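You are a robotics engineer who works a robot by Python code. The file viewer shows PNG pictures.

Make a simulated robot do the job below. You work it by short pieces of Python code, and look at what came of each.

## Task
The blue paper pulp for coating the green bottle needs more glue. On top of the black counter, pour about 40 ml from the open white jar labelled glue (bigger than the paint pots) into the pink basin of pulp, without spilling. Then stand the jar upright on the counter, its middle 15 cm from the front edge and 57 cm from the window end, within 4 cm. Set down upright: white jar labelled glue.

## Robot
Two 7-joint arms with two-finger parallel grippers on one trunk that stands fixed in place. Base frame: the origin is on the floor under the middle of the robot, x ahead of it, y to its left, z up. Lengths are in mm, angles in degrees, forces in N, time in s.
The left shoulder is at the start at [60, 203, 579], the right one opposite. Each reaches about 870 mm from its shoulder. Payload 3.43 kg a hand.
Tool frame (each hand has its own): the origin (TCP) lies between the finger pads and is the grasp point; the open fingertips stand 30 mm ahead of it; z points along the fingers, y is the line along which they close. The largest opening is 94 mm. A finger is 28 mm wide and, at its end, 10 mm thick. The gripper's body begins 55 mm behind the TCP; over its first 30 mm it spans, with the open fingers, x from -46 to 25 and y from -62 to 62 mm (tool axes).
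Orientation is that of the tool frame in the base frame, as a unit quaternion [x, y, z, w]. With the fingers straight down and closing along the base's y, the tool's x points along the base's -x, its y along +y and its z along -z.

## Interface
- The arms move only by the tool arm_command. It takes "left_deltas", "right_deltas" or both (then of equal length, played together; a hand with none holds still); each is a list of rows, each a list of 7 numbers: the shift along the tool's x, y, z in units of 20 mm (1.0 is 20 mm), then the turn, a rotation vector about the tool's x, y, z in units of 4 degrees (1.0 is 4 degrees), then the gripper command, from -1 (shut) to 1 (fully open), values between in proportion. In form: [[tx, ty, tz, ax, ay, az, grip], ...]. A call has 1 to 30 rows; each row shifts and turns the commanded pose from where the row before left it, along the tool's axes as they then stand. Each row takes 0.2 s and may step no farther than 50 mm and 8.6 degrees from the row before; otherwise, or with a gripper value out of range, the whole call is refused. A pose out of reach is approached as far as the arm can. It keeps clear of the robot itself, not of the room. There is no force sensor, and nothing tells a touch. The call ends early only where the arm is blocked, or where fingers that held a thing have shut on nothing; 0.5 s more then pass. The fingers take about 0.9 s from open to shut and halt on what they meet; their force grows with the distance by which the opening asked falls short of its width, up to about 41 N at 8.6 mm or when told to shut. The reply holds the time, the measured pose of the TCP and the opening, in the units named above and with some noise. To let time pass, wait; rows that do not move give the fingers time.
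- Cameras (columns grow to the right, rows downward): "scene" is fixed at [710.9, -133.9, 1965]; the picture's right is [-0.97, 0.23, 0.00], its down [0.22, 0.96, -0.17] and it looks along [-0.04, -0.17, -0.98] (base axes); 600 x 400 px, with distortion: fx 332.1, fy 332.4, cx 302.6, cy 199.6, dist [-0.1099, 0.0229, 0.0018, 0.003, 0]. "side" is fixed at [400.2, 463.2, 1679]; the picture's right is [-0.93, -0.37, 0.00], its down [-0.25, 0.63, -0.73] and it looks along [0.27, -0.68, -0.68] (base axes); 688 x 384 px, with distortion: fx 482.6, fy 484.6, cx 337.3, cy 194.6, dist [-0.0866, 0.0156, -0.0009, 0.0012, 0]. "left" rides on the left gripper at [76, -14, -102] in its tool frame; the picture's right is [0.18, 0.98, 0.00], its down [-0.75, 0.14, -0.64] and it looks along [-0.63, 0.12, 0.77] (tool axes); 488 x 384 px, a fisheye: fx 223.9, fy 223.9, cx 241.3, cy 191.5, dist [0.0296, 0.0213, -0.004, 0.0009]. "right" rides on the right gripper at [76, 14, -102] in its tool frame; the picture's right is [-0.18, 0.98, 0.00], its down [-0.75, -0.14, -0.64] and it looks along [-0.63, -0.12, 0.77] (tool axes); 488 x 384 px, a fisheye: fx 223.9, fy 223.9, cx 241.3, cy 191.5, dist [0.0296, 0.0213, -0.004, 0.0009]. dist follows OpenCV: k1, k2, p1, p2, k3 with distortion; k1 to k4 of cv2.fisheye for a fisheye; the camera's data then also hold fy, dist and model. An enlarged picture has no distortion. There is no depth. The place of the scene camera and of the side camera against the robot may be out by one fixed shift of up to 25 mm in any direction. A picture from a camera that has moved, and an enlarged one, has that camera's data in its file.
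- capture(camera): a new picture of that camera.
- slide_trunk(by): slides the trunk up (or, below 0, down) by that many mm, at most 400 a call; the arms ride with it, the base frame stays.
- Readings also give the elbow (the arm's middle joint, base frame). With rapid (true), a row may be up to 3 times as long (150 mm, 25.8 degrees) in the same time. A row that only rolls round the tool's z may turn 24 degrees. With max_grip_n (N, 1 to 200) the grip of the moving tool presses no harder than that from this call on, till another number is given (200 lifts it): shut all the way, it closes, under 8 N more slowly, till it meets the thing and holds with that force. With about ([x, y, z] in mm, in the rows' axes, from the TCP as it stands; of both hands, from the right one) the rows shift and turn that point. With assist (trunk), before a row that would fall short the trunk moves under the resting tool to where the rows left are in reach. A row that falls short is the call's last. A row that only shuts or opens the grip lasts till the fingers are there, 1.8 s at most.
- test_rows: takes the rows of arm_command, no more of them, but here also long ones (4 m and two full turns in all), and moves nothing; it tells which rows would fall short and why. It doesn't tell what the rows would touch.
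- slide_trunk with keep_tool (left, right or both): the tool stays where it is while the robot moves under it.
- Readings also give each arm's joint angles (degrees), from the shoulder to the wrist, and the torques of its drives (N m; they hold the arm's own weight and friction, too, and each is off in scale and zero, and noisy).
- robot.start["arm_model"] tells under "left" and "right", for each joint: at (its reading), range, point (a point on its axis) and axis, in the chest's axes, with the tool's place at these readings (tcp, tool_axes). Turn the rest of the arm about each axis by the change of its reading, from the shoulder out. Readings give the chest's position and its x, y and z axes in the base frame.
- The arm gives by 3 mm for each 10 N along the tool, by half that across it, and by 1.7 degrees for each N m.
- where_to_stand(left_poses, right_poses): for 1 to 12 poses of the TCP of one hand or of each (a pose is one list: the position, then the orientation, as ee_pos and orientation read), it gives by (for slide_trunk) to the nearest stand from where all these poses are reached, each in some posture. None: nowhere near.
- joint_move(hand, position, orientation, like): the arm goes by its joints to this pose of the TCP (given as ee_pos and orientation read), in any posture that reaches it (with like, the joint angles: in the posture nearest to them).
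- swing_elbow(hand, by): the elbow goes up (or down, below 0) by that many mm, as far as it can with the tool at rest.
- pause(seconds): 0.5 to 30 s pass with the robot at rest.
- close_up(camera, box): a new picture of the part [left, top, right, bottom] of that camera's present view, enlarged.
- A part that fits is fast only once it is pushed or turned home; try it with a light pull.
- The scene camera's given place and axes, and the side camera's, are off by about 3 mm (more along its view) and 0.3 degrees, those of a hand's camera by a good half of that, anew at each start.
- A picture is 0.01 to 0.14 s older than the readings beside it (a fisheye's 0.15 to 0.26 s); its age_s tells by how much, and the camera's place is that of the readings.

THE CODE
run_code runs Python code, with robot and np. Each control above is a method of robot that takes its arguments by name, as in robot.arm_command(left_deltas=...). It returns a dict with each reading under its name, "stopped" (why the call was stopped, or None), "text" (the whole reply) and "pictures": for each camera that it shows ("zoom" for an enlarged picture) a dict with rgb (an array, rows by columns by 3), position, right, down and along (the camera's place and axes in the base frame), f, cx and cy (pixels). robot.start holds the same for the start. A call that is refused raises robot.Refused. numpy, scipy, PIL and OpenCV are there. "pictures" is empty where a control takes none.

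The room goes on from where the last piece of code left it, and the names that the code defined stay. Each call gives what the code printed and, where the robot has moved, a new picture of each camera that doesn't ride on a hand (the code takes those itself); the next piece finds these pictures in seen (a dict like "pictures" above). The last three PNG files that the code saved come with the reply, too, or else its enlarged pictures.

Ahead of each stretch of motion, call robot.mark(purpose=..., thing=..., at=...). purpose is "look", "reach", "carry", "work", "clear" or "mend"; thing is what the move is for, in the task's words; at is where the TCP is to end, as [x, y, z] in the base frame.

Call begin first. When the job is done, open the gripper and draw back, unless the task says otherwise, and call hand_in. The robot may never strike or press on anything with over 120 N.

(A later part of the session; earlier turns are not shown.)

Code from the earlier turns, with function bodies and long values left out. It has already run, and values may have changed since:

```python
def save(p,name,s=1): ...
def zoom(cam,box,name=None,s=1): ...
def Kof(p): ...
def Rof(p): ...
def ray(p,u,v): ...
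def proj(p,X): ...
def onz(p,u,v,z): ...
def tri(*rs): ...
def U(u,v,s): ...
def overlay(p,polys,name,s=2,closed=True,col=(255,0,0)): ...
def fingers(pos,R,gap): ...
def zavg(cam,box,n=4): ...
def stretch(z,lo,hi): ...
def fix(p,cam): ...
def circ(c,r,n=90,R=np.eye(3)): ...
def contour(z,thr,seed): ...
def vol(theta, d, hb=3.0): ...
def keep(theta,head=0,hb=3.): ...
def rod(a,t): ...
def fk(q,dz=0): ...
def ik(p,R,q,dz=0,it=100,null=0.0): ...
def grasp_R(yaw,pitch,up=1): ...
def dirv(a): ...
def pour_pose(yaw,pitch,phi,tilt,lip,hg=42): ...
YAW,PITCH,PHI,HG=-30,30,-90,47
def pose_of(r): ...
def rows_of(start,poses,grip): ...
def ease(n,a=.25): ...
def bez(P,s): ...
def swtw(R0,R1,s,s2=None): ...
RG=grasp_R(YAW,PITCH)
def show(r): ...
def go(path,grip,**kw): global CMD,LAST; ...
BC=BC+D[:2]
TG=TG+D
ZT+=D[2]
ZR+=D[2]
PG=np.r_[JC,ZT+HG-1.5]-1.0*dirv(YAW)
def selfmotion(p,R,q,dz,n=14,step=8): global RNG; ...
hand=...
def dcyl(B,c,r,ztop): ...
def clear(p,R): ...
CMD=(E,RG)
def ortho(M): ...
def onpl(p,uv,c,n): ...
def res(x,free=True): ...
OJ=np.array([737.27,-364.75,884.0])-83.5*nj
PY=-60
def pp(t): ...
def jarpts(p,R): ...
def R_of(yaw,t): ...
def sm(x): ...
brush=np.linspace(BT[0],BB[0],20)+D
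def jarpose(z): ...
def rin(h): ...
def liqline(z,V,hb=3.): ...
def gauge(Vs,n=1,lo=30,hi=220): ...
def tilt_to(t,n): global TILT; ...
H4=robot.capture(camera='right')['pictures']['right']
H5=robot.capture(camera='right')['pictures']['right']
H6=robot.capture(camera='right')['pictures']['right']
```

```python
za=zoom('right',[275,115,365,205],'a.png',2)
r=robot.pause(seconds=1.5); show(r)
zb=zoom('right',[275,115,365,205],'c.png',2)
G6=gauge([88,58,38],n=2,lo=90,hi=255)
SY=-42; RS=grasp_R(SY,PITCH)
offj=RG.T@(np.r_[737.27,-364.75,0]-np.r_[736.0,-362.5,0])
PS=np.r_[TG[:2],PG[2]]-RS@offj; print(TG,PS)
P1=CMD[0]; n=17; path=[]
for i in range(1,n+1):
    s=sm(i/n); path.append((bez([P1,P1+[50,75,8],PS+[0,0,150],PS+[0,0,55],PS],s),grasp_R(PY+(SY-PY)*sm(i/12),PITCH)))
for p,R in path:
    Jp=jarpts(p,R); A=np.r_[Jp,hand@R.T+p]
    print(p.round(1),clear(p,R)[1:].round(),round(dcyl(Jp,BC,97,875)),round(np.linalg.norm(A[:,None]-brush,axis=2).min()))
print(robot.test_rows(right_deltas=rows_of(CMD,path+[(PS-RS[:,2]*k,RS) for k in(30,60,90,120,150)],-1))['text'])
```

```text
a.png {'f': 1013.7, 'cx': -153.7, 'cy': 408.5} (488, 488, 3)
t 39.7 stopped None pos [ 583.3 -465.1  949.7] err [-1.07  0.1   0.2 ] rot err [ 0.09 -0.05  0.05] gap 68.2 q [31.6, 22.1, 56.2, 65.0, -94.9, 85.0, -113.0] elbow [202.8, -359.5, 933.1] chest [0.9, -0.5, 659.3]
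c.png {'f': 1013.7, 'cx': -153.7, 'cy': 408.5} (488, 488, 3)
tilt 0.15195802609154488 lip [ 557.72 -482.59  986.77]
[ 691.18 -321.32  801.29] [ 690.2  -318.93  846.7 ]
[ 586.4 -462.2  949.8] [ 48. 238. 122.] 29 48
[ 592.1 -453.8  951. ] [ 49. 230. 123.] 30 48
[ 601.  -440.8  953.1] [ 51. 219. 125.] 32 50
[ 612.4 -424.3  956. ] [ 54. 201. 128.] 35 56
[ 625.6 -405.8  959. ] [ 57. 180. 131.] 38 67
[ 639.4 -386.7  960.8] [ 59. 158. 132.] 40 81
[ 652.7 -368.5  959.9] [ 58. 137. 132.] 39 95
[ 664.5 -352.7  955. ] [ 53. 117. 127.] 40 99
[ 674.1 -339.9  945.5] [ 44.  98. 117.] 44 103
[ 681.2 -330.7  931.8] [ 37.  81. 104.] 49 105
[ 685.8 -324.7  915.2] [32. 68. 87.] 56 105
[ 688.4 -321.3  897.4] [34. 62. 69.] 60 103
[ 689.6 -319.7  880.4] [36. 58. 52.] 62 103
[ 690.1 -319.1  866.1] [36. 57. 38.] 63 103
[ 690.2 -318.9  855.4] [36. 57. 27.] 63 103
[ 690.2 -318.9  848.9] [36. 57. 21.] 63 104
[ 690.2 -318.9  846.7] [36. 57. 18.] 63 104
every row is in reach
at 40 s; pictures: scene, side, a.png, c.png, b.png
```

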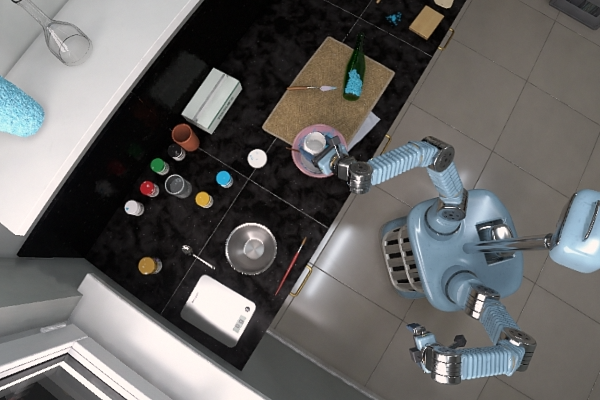

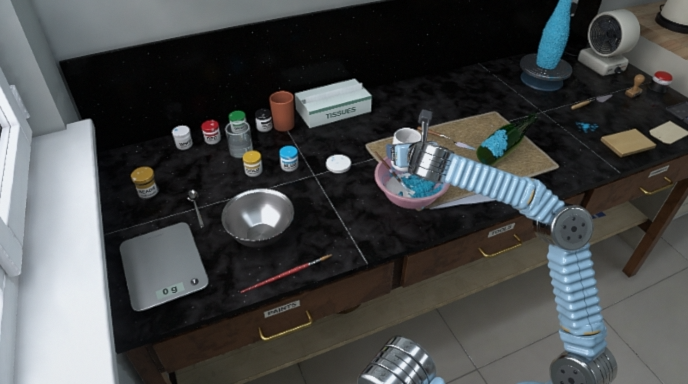

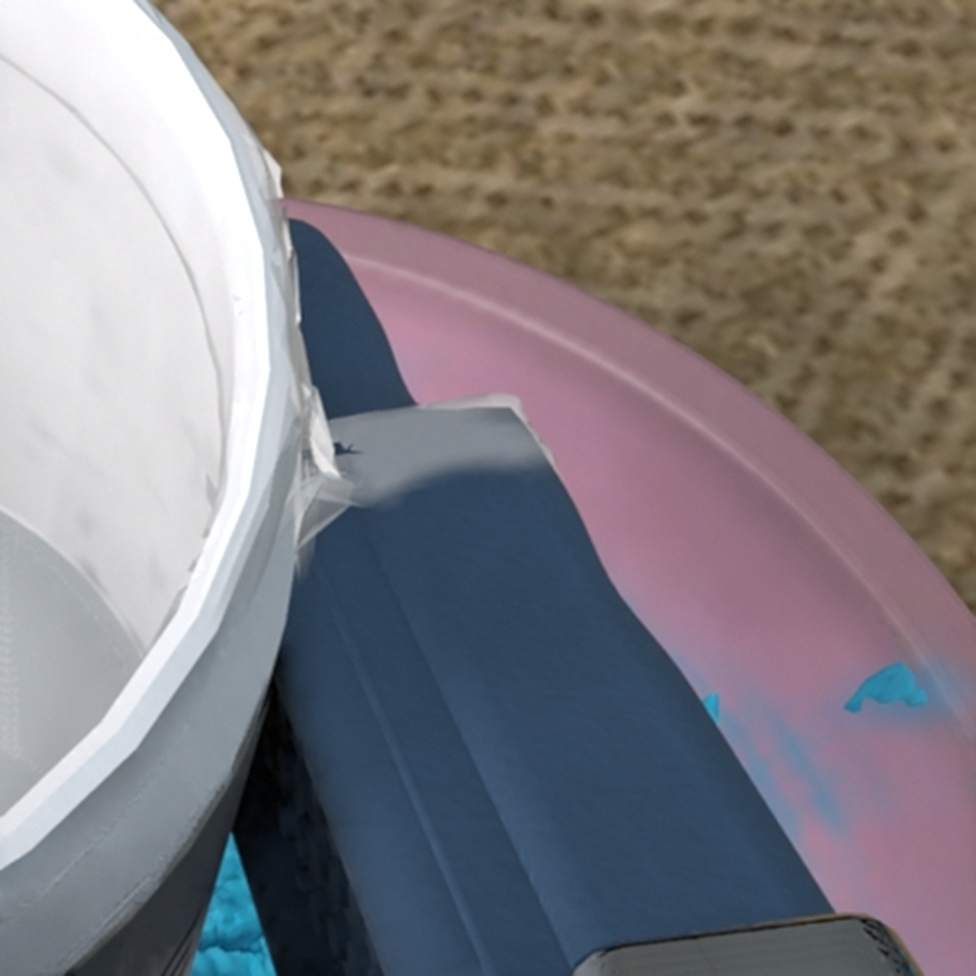

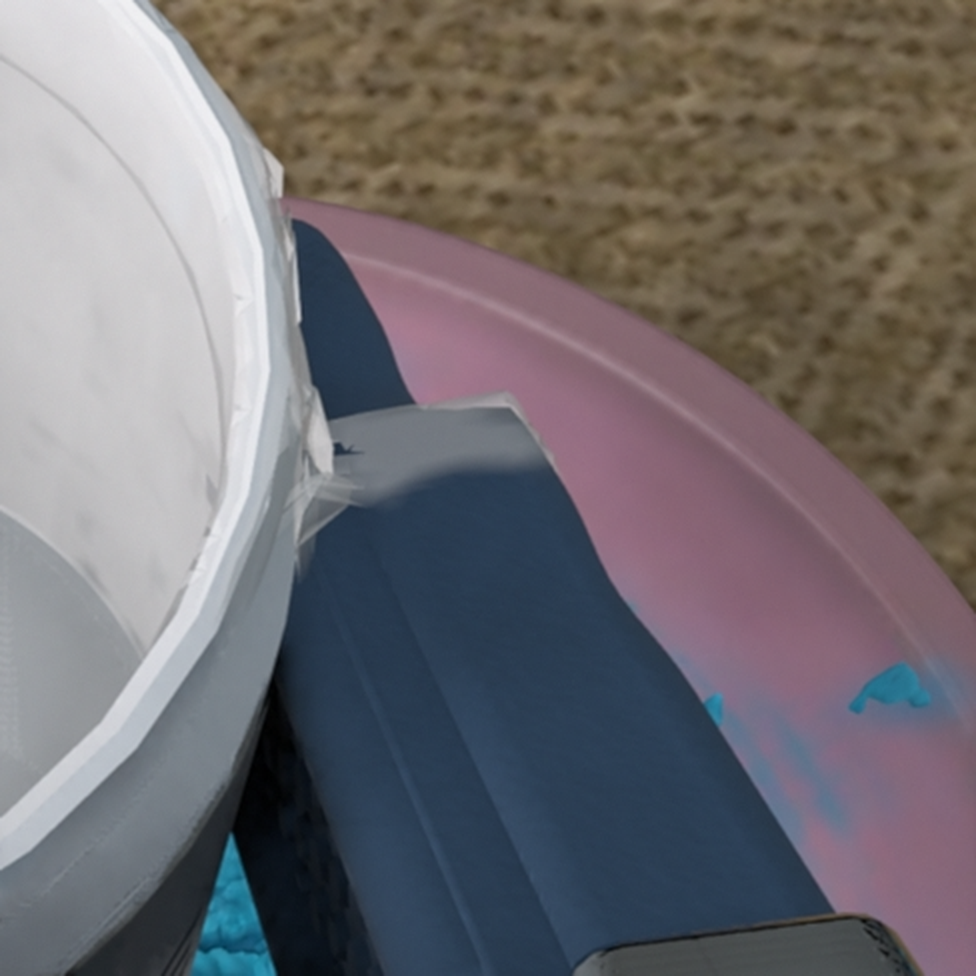

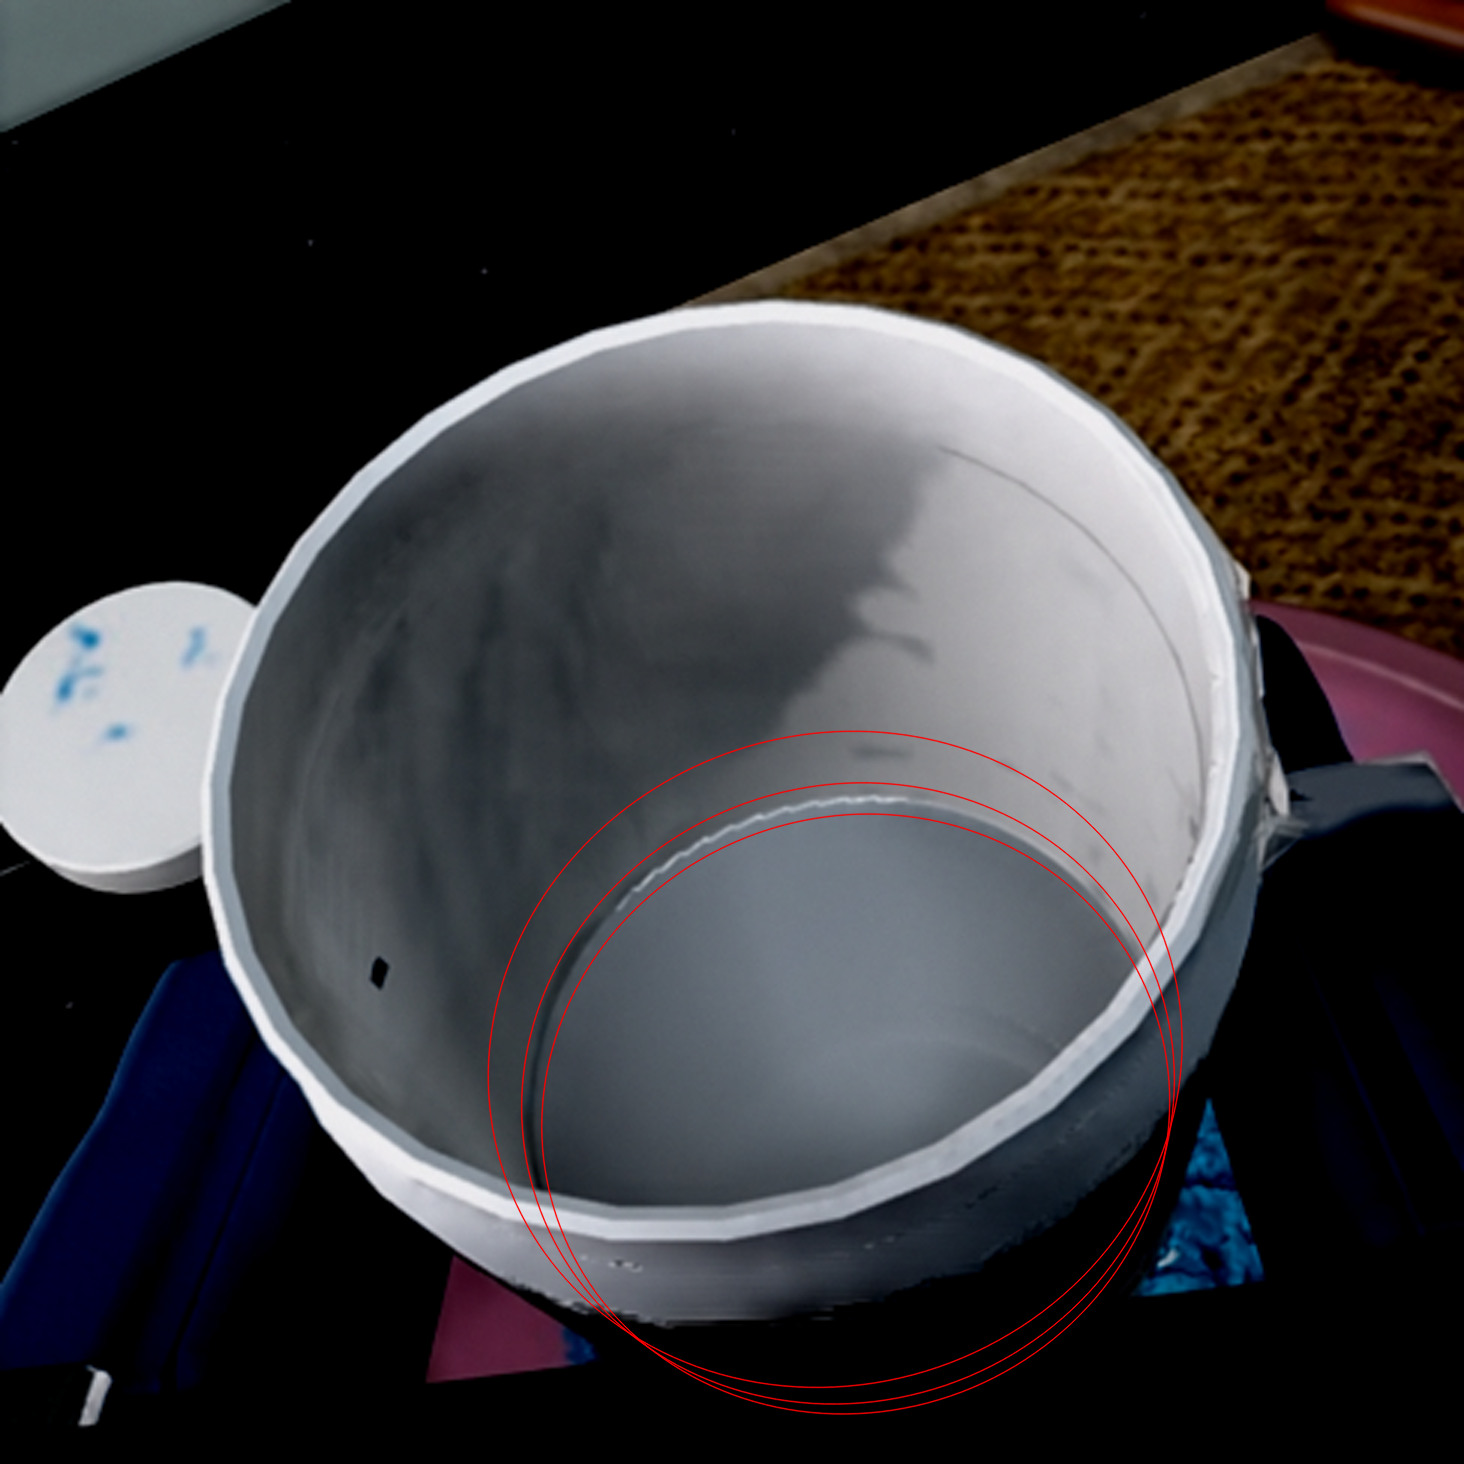

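```python
PS[2]=PG[2]-0.8; path=[]
for i in range(1,n+1):
    s=sm(i/n); path.append((bez([P1,P1+[50,75,8],PS+[0,0,150],PS+[0,0,55],PS],s),grasp_R(PY+(SY-PY)*sm(i/12),PITCH)))
robot.mark(purpose='carry',thing='white jar labelled glue',at=[round(float(v)) for v in PS])
r=go(path,-1)
G7=gauge([48],lo=90,hi=255); print(jarpose(G7)[0],OJ)
A1=fix(zavg('scene',[255,178,339,234],1),'scene'); A2=fix(zavg('side',[290,165,420,240],1),'side')
overlay(A1,[circ([*TG[:2],ZR],31.6)],'a.png');overlay(A2,[circ([*TG[:2],ZR],31.6),circ([*TG[:2],ZT+3],33.3)],'c.png')
```

```text
t 43.3 stopped None pos [ 690.9 -318.8  846.9] err [0.7  0.13 1.  ] rot err [-0.07  0.18 -0.45] gap 68.2 q [20.6, 36.6, 56.5, 72.0, -104.7, 79.7, -104.3] elbow [275.1, -340.6, 888.3] chest [1.8, 0.2, 658.0]
tilt 0.009709504496113644 lip [ 670.58 -344.23  884.69]
[ 691.48 -321.35  801.19] [ 737.63 -364.75  800.5 ]
at 43 s; pictures: scene, side, b.png, a.png, c.png
```

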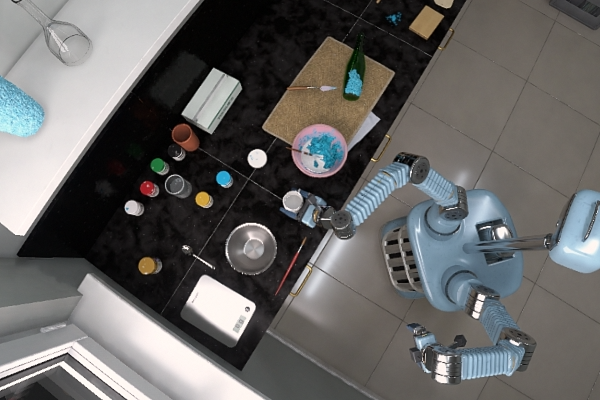

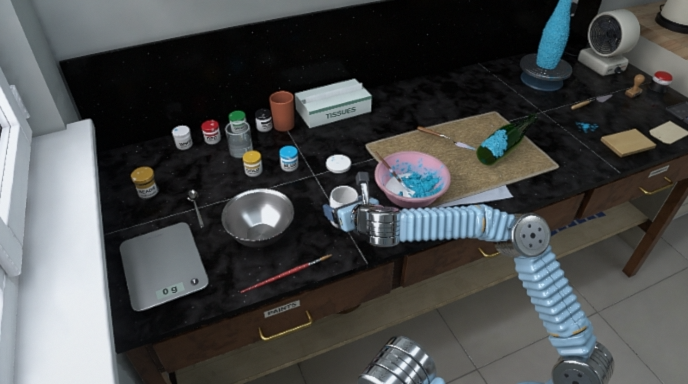

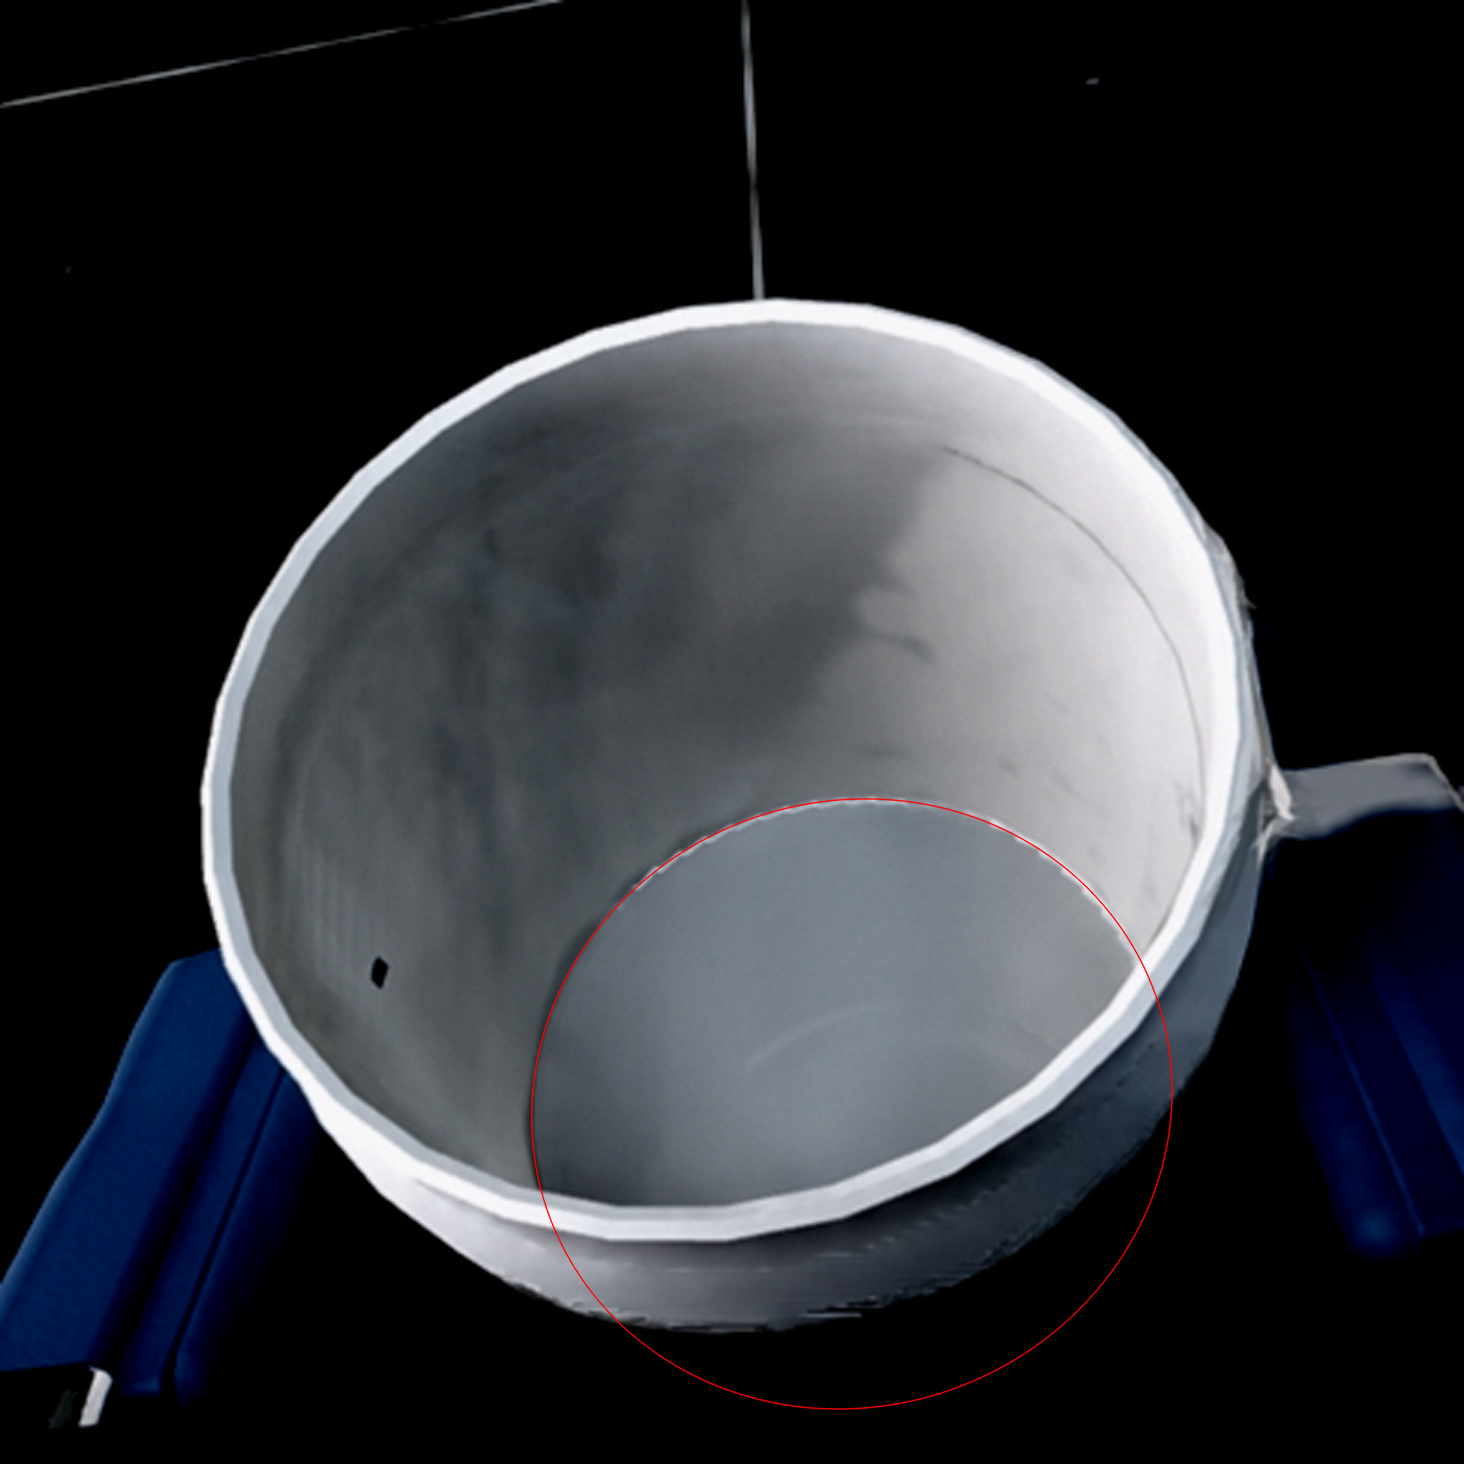

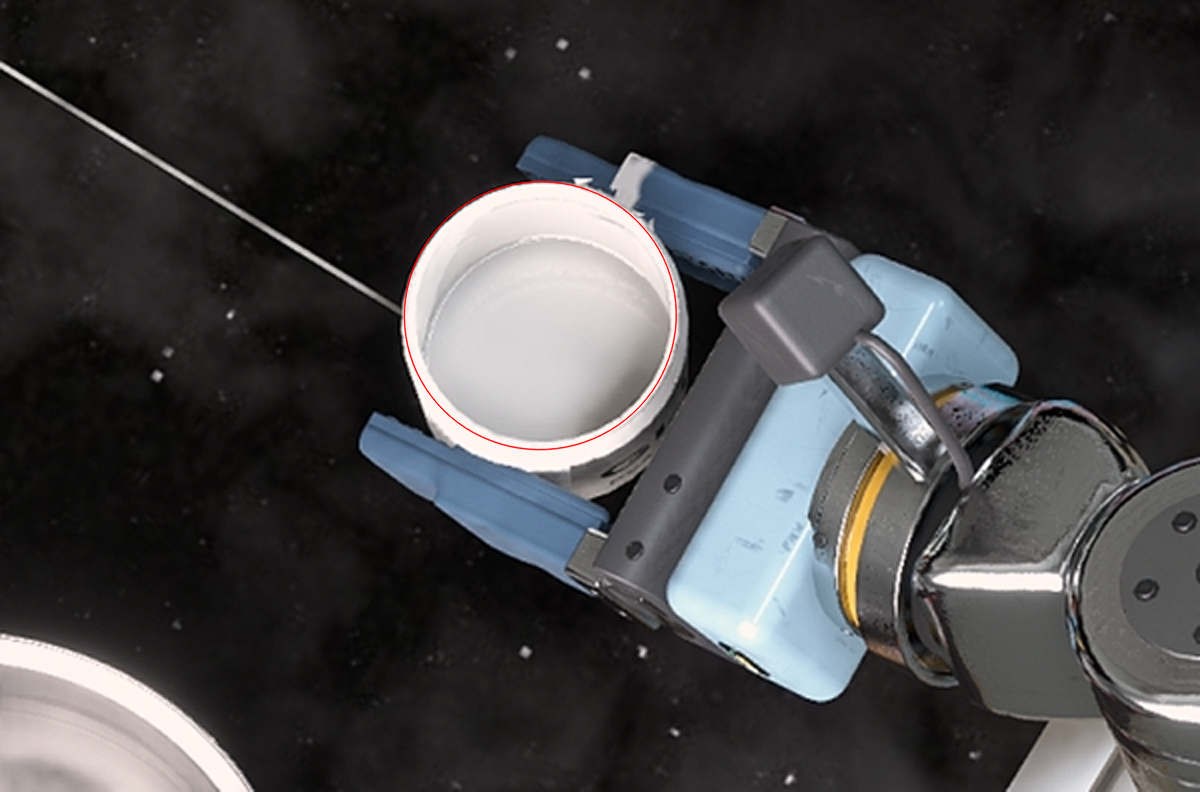

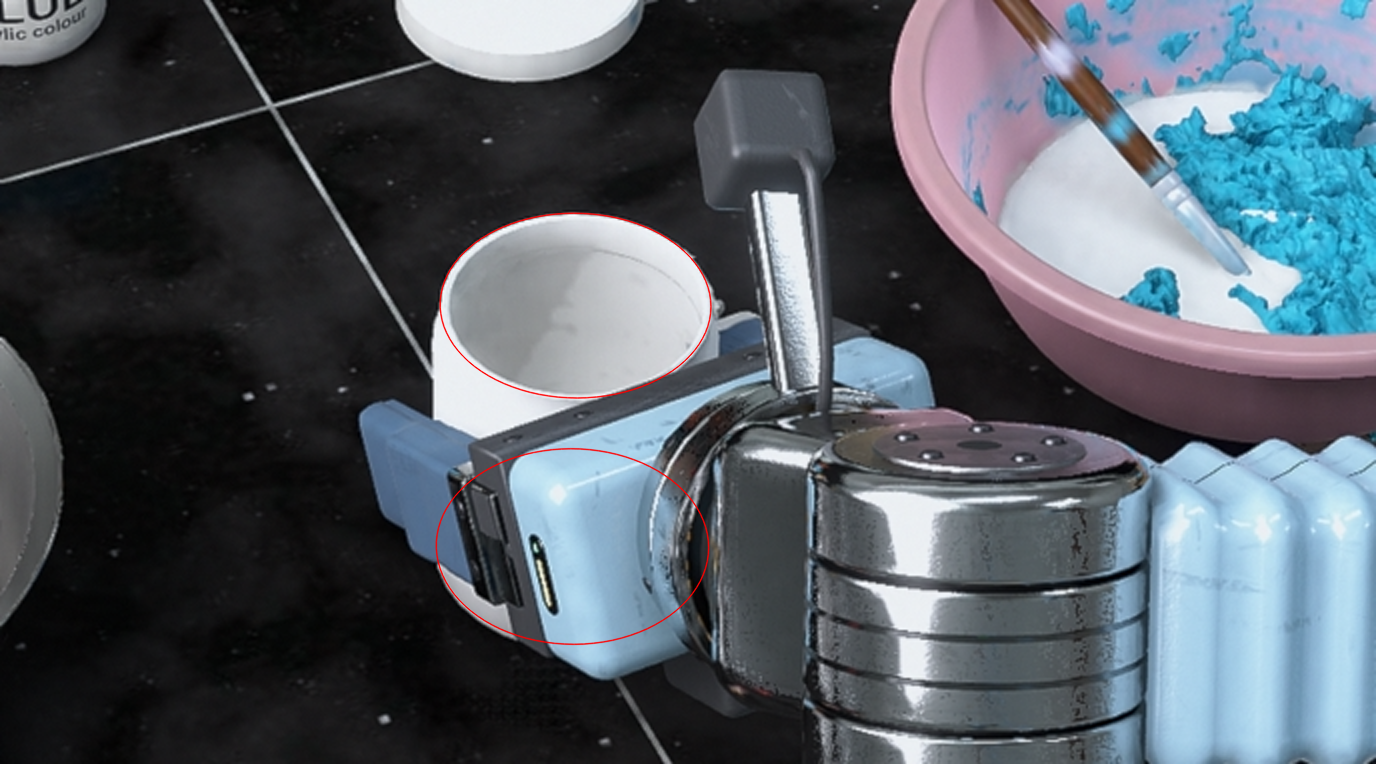

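```python
PE=PS-160*RS[:,2]
robot.mark(purpose='clear',thing='white jar labelled glue',at=[round(float(v)) for v in PE])
r=go([(PS,RS)]+[(PS+(PE-PS)*s,RS) for s in ease(9,.35)],1)
A1=fix(zavg('scene',[220,115,385,230],1),'scene'); A2=fix(zavg('side',[280,135,490,250],1),'side')
overlay(A1,[circ([*TG[:2],ZR],31.6)],'a.png');overlay(A2,[circ([*TG[:2],ZR],31.6)],'b.png')
save(robot.capture(camera='right')['pictures']['right'],'c.png',2.5)
```

```text
t 46.8 stopped None pos [ 586.4 -225.3  926.5] err [-0.83  0.91  0.6 ] rot err [ 0.03  0.42 -0.46] gap 93.8 q [13.0, 25.5, 61.2, 80.9, -96.1, 94.3, -100.5] elbow [228.0, -313.2, 942.3] chest [1.6, 0.4, 658.5]
at 47 s; pictures: scene, side, a.png, b.png, c.png
```

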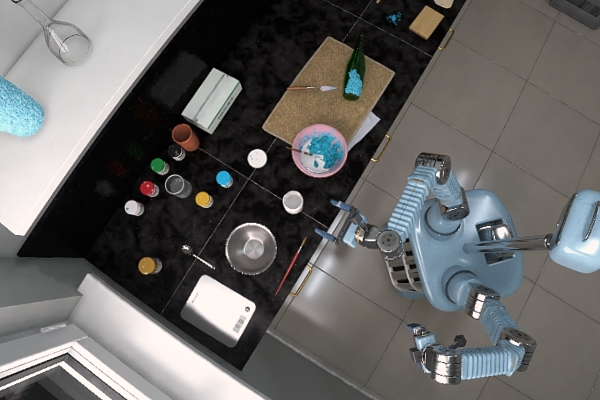

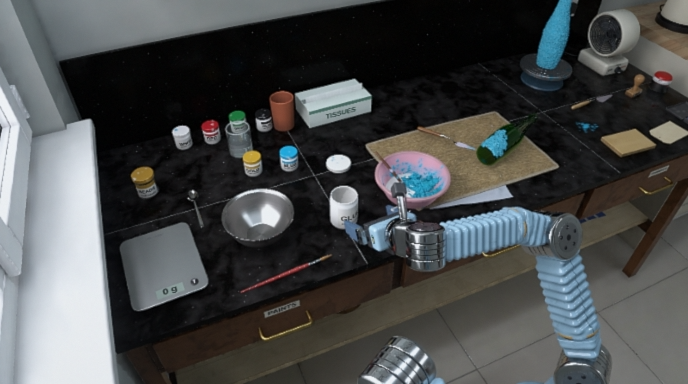

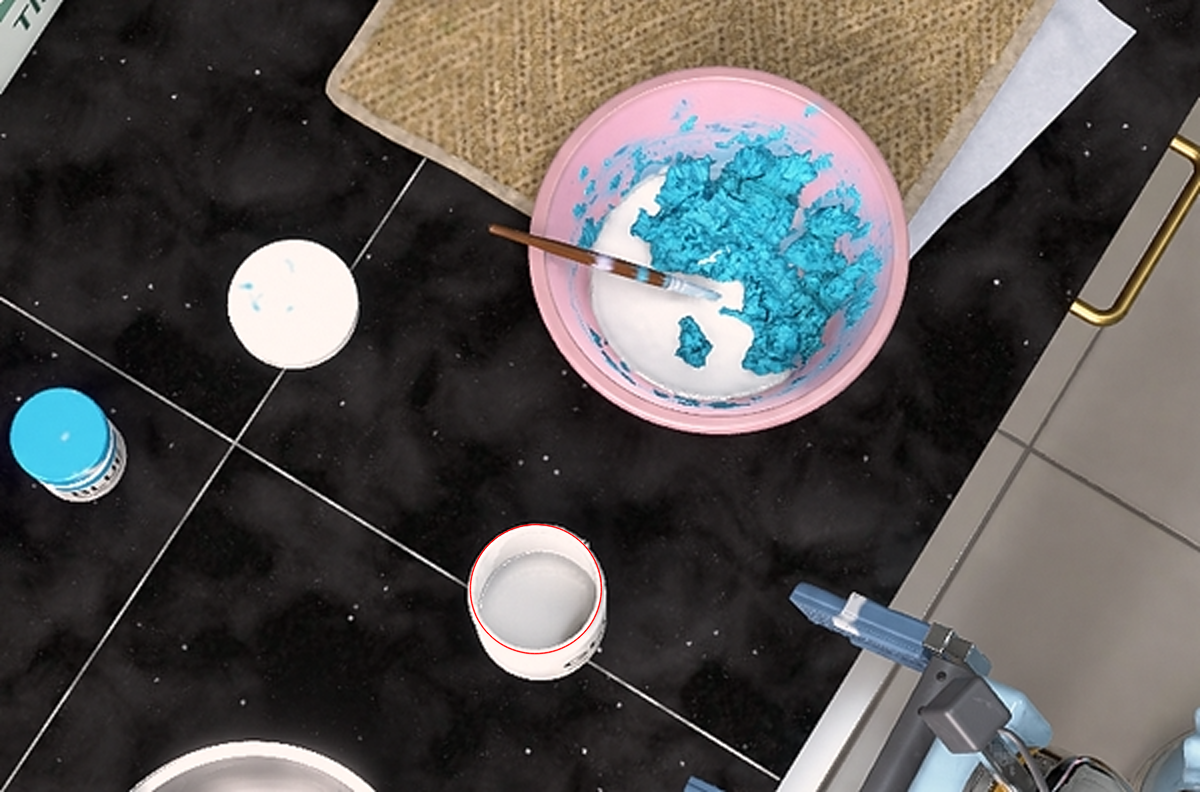

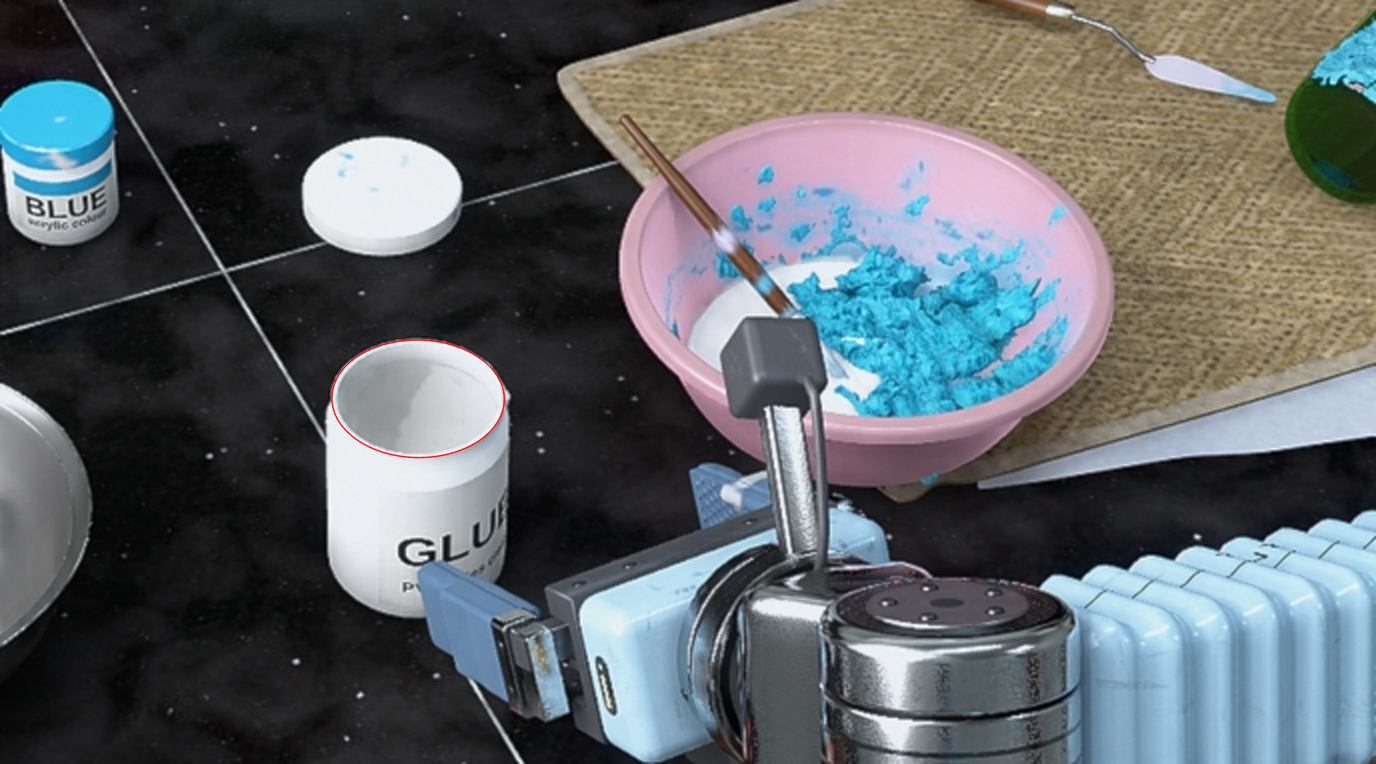

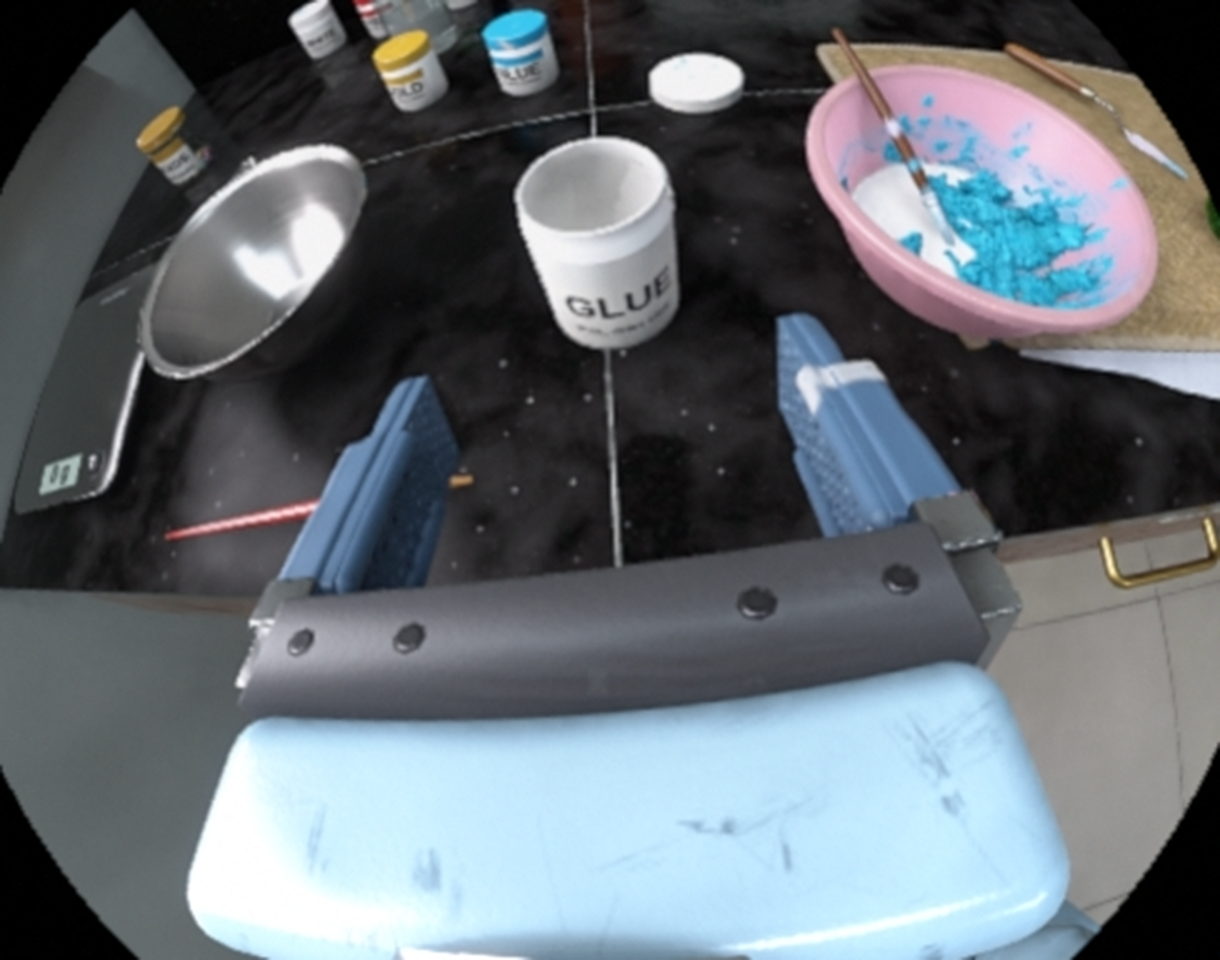

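Request:
hand_in()

```text
Handed in.
```

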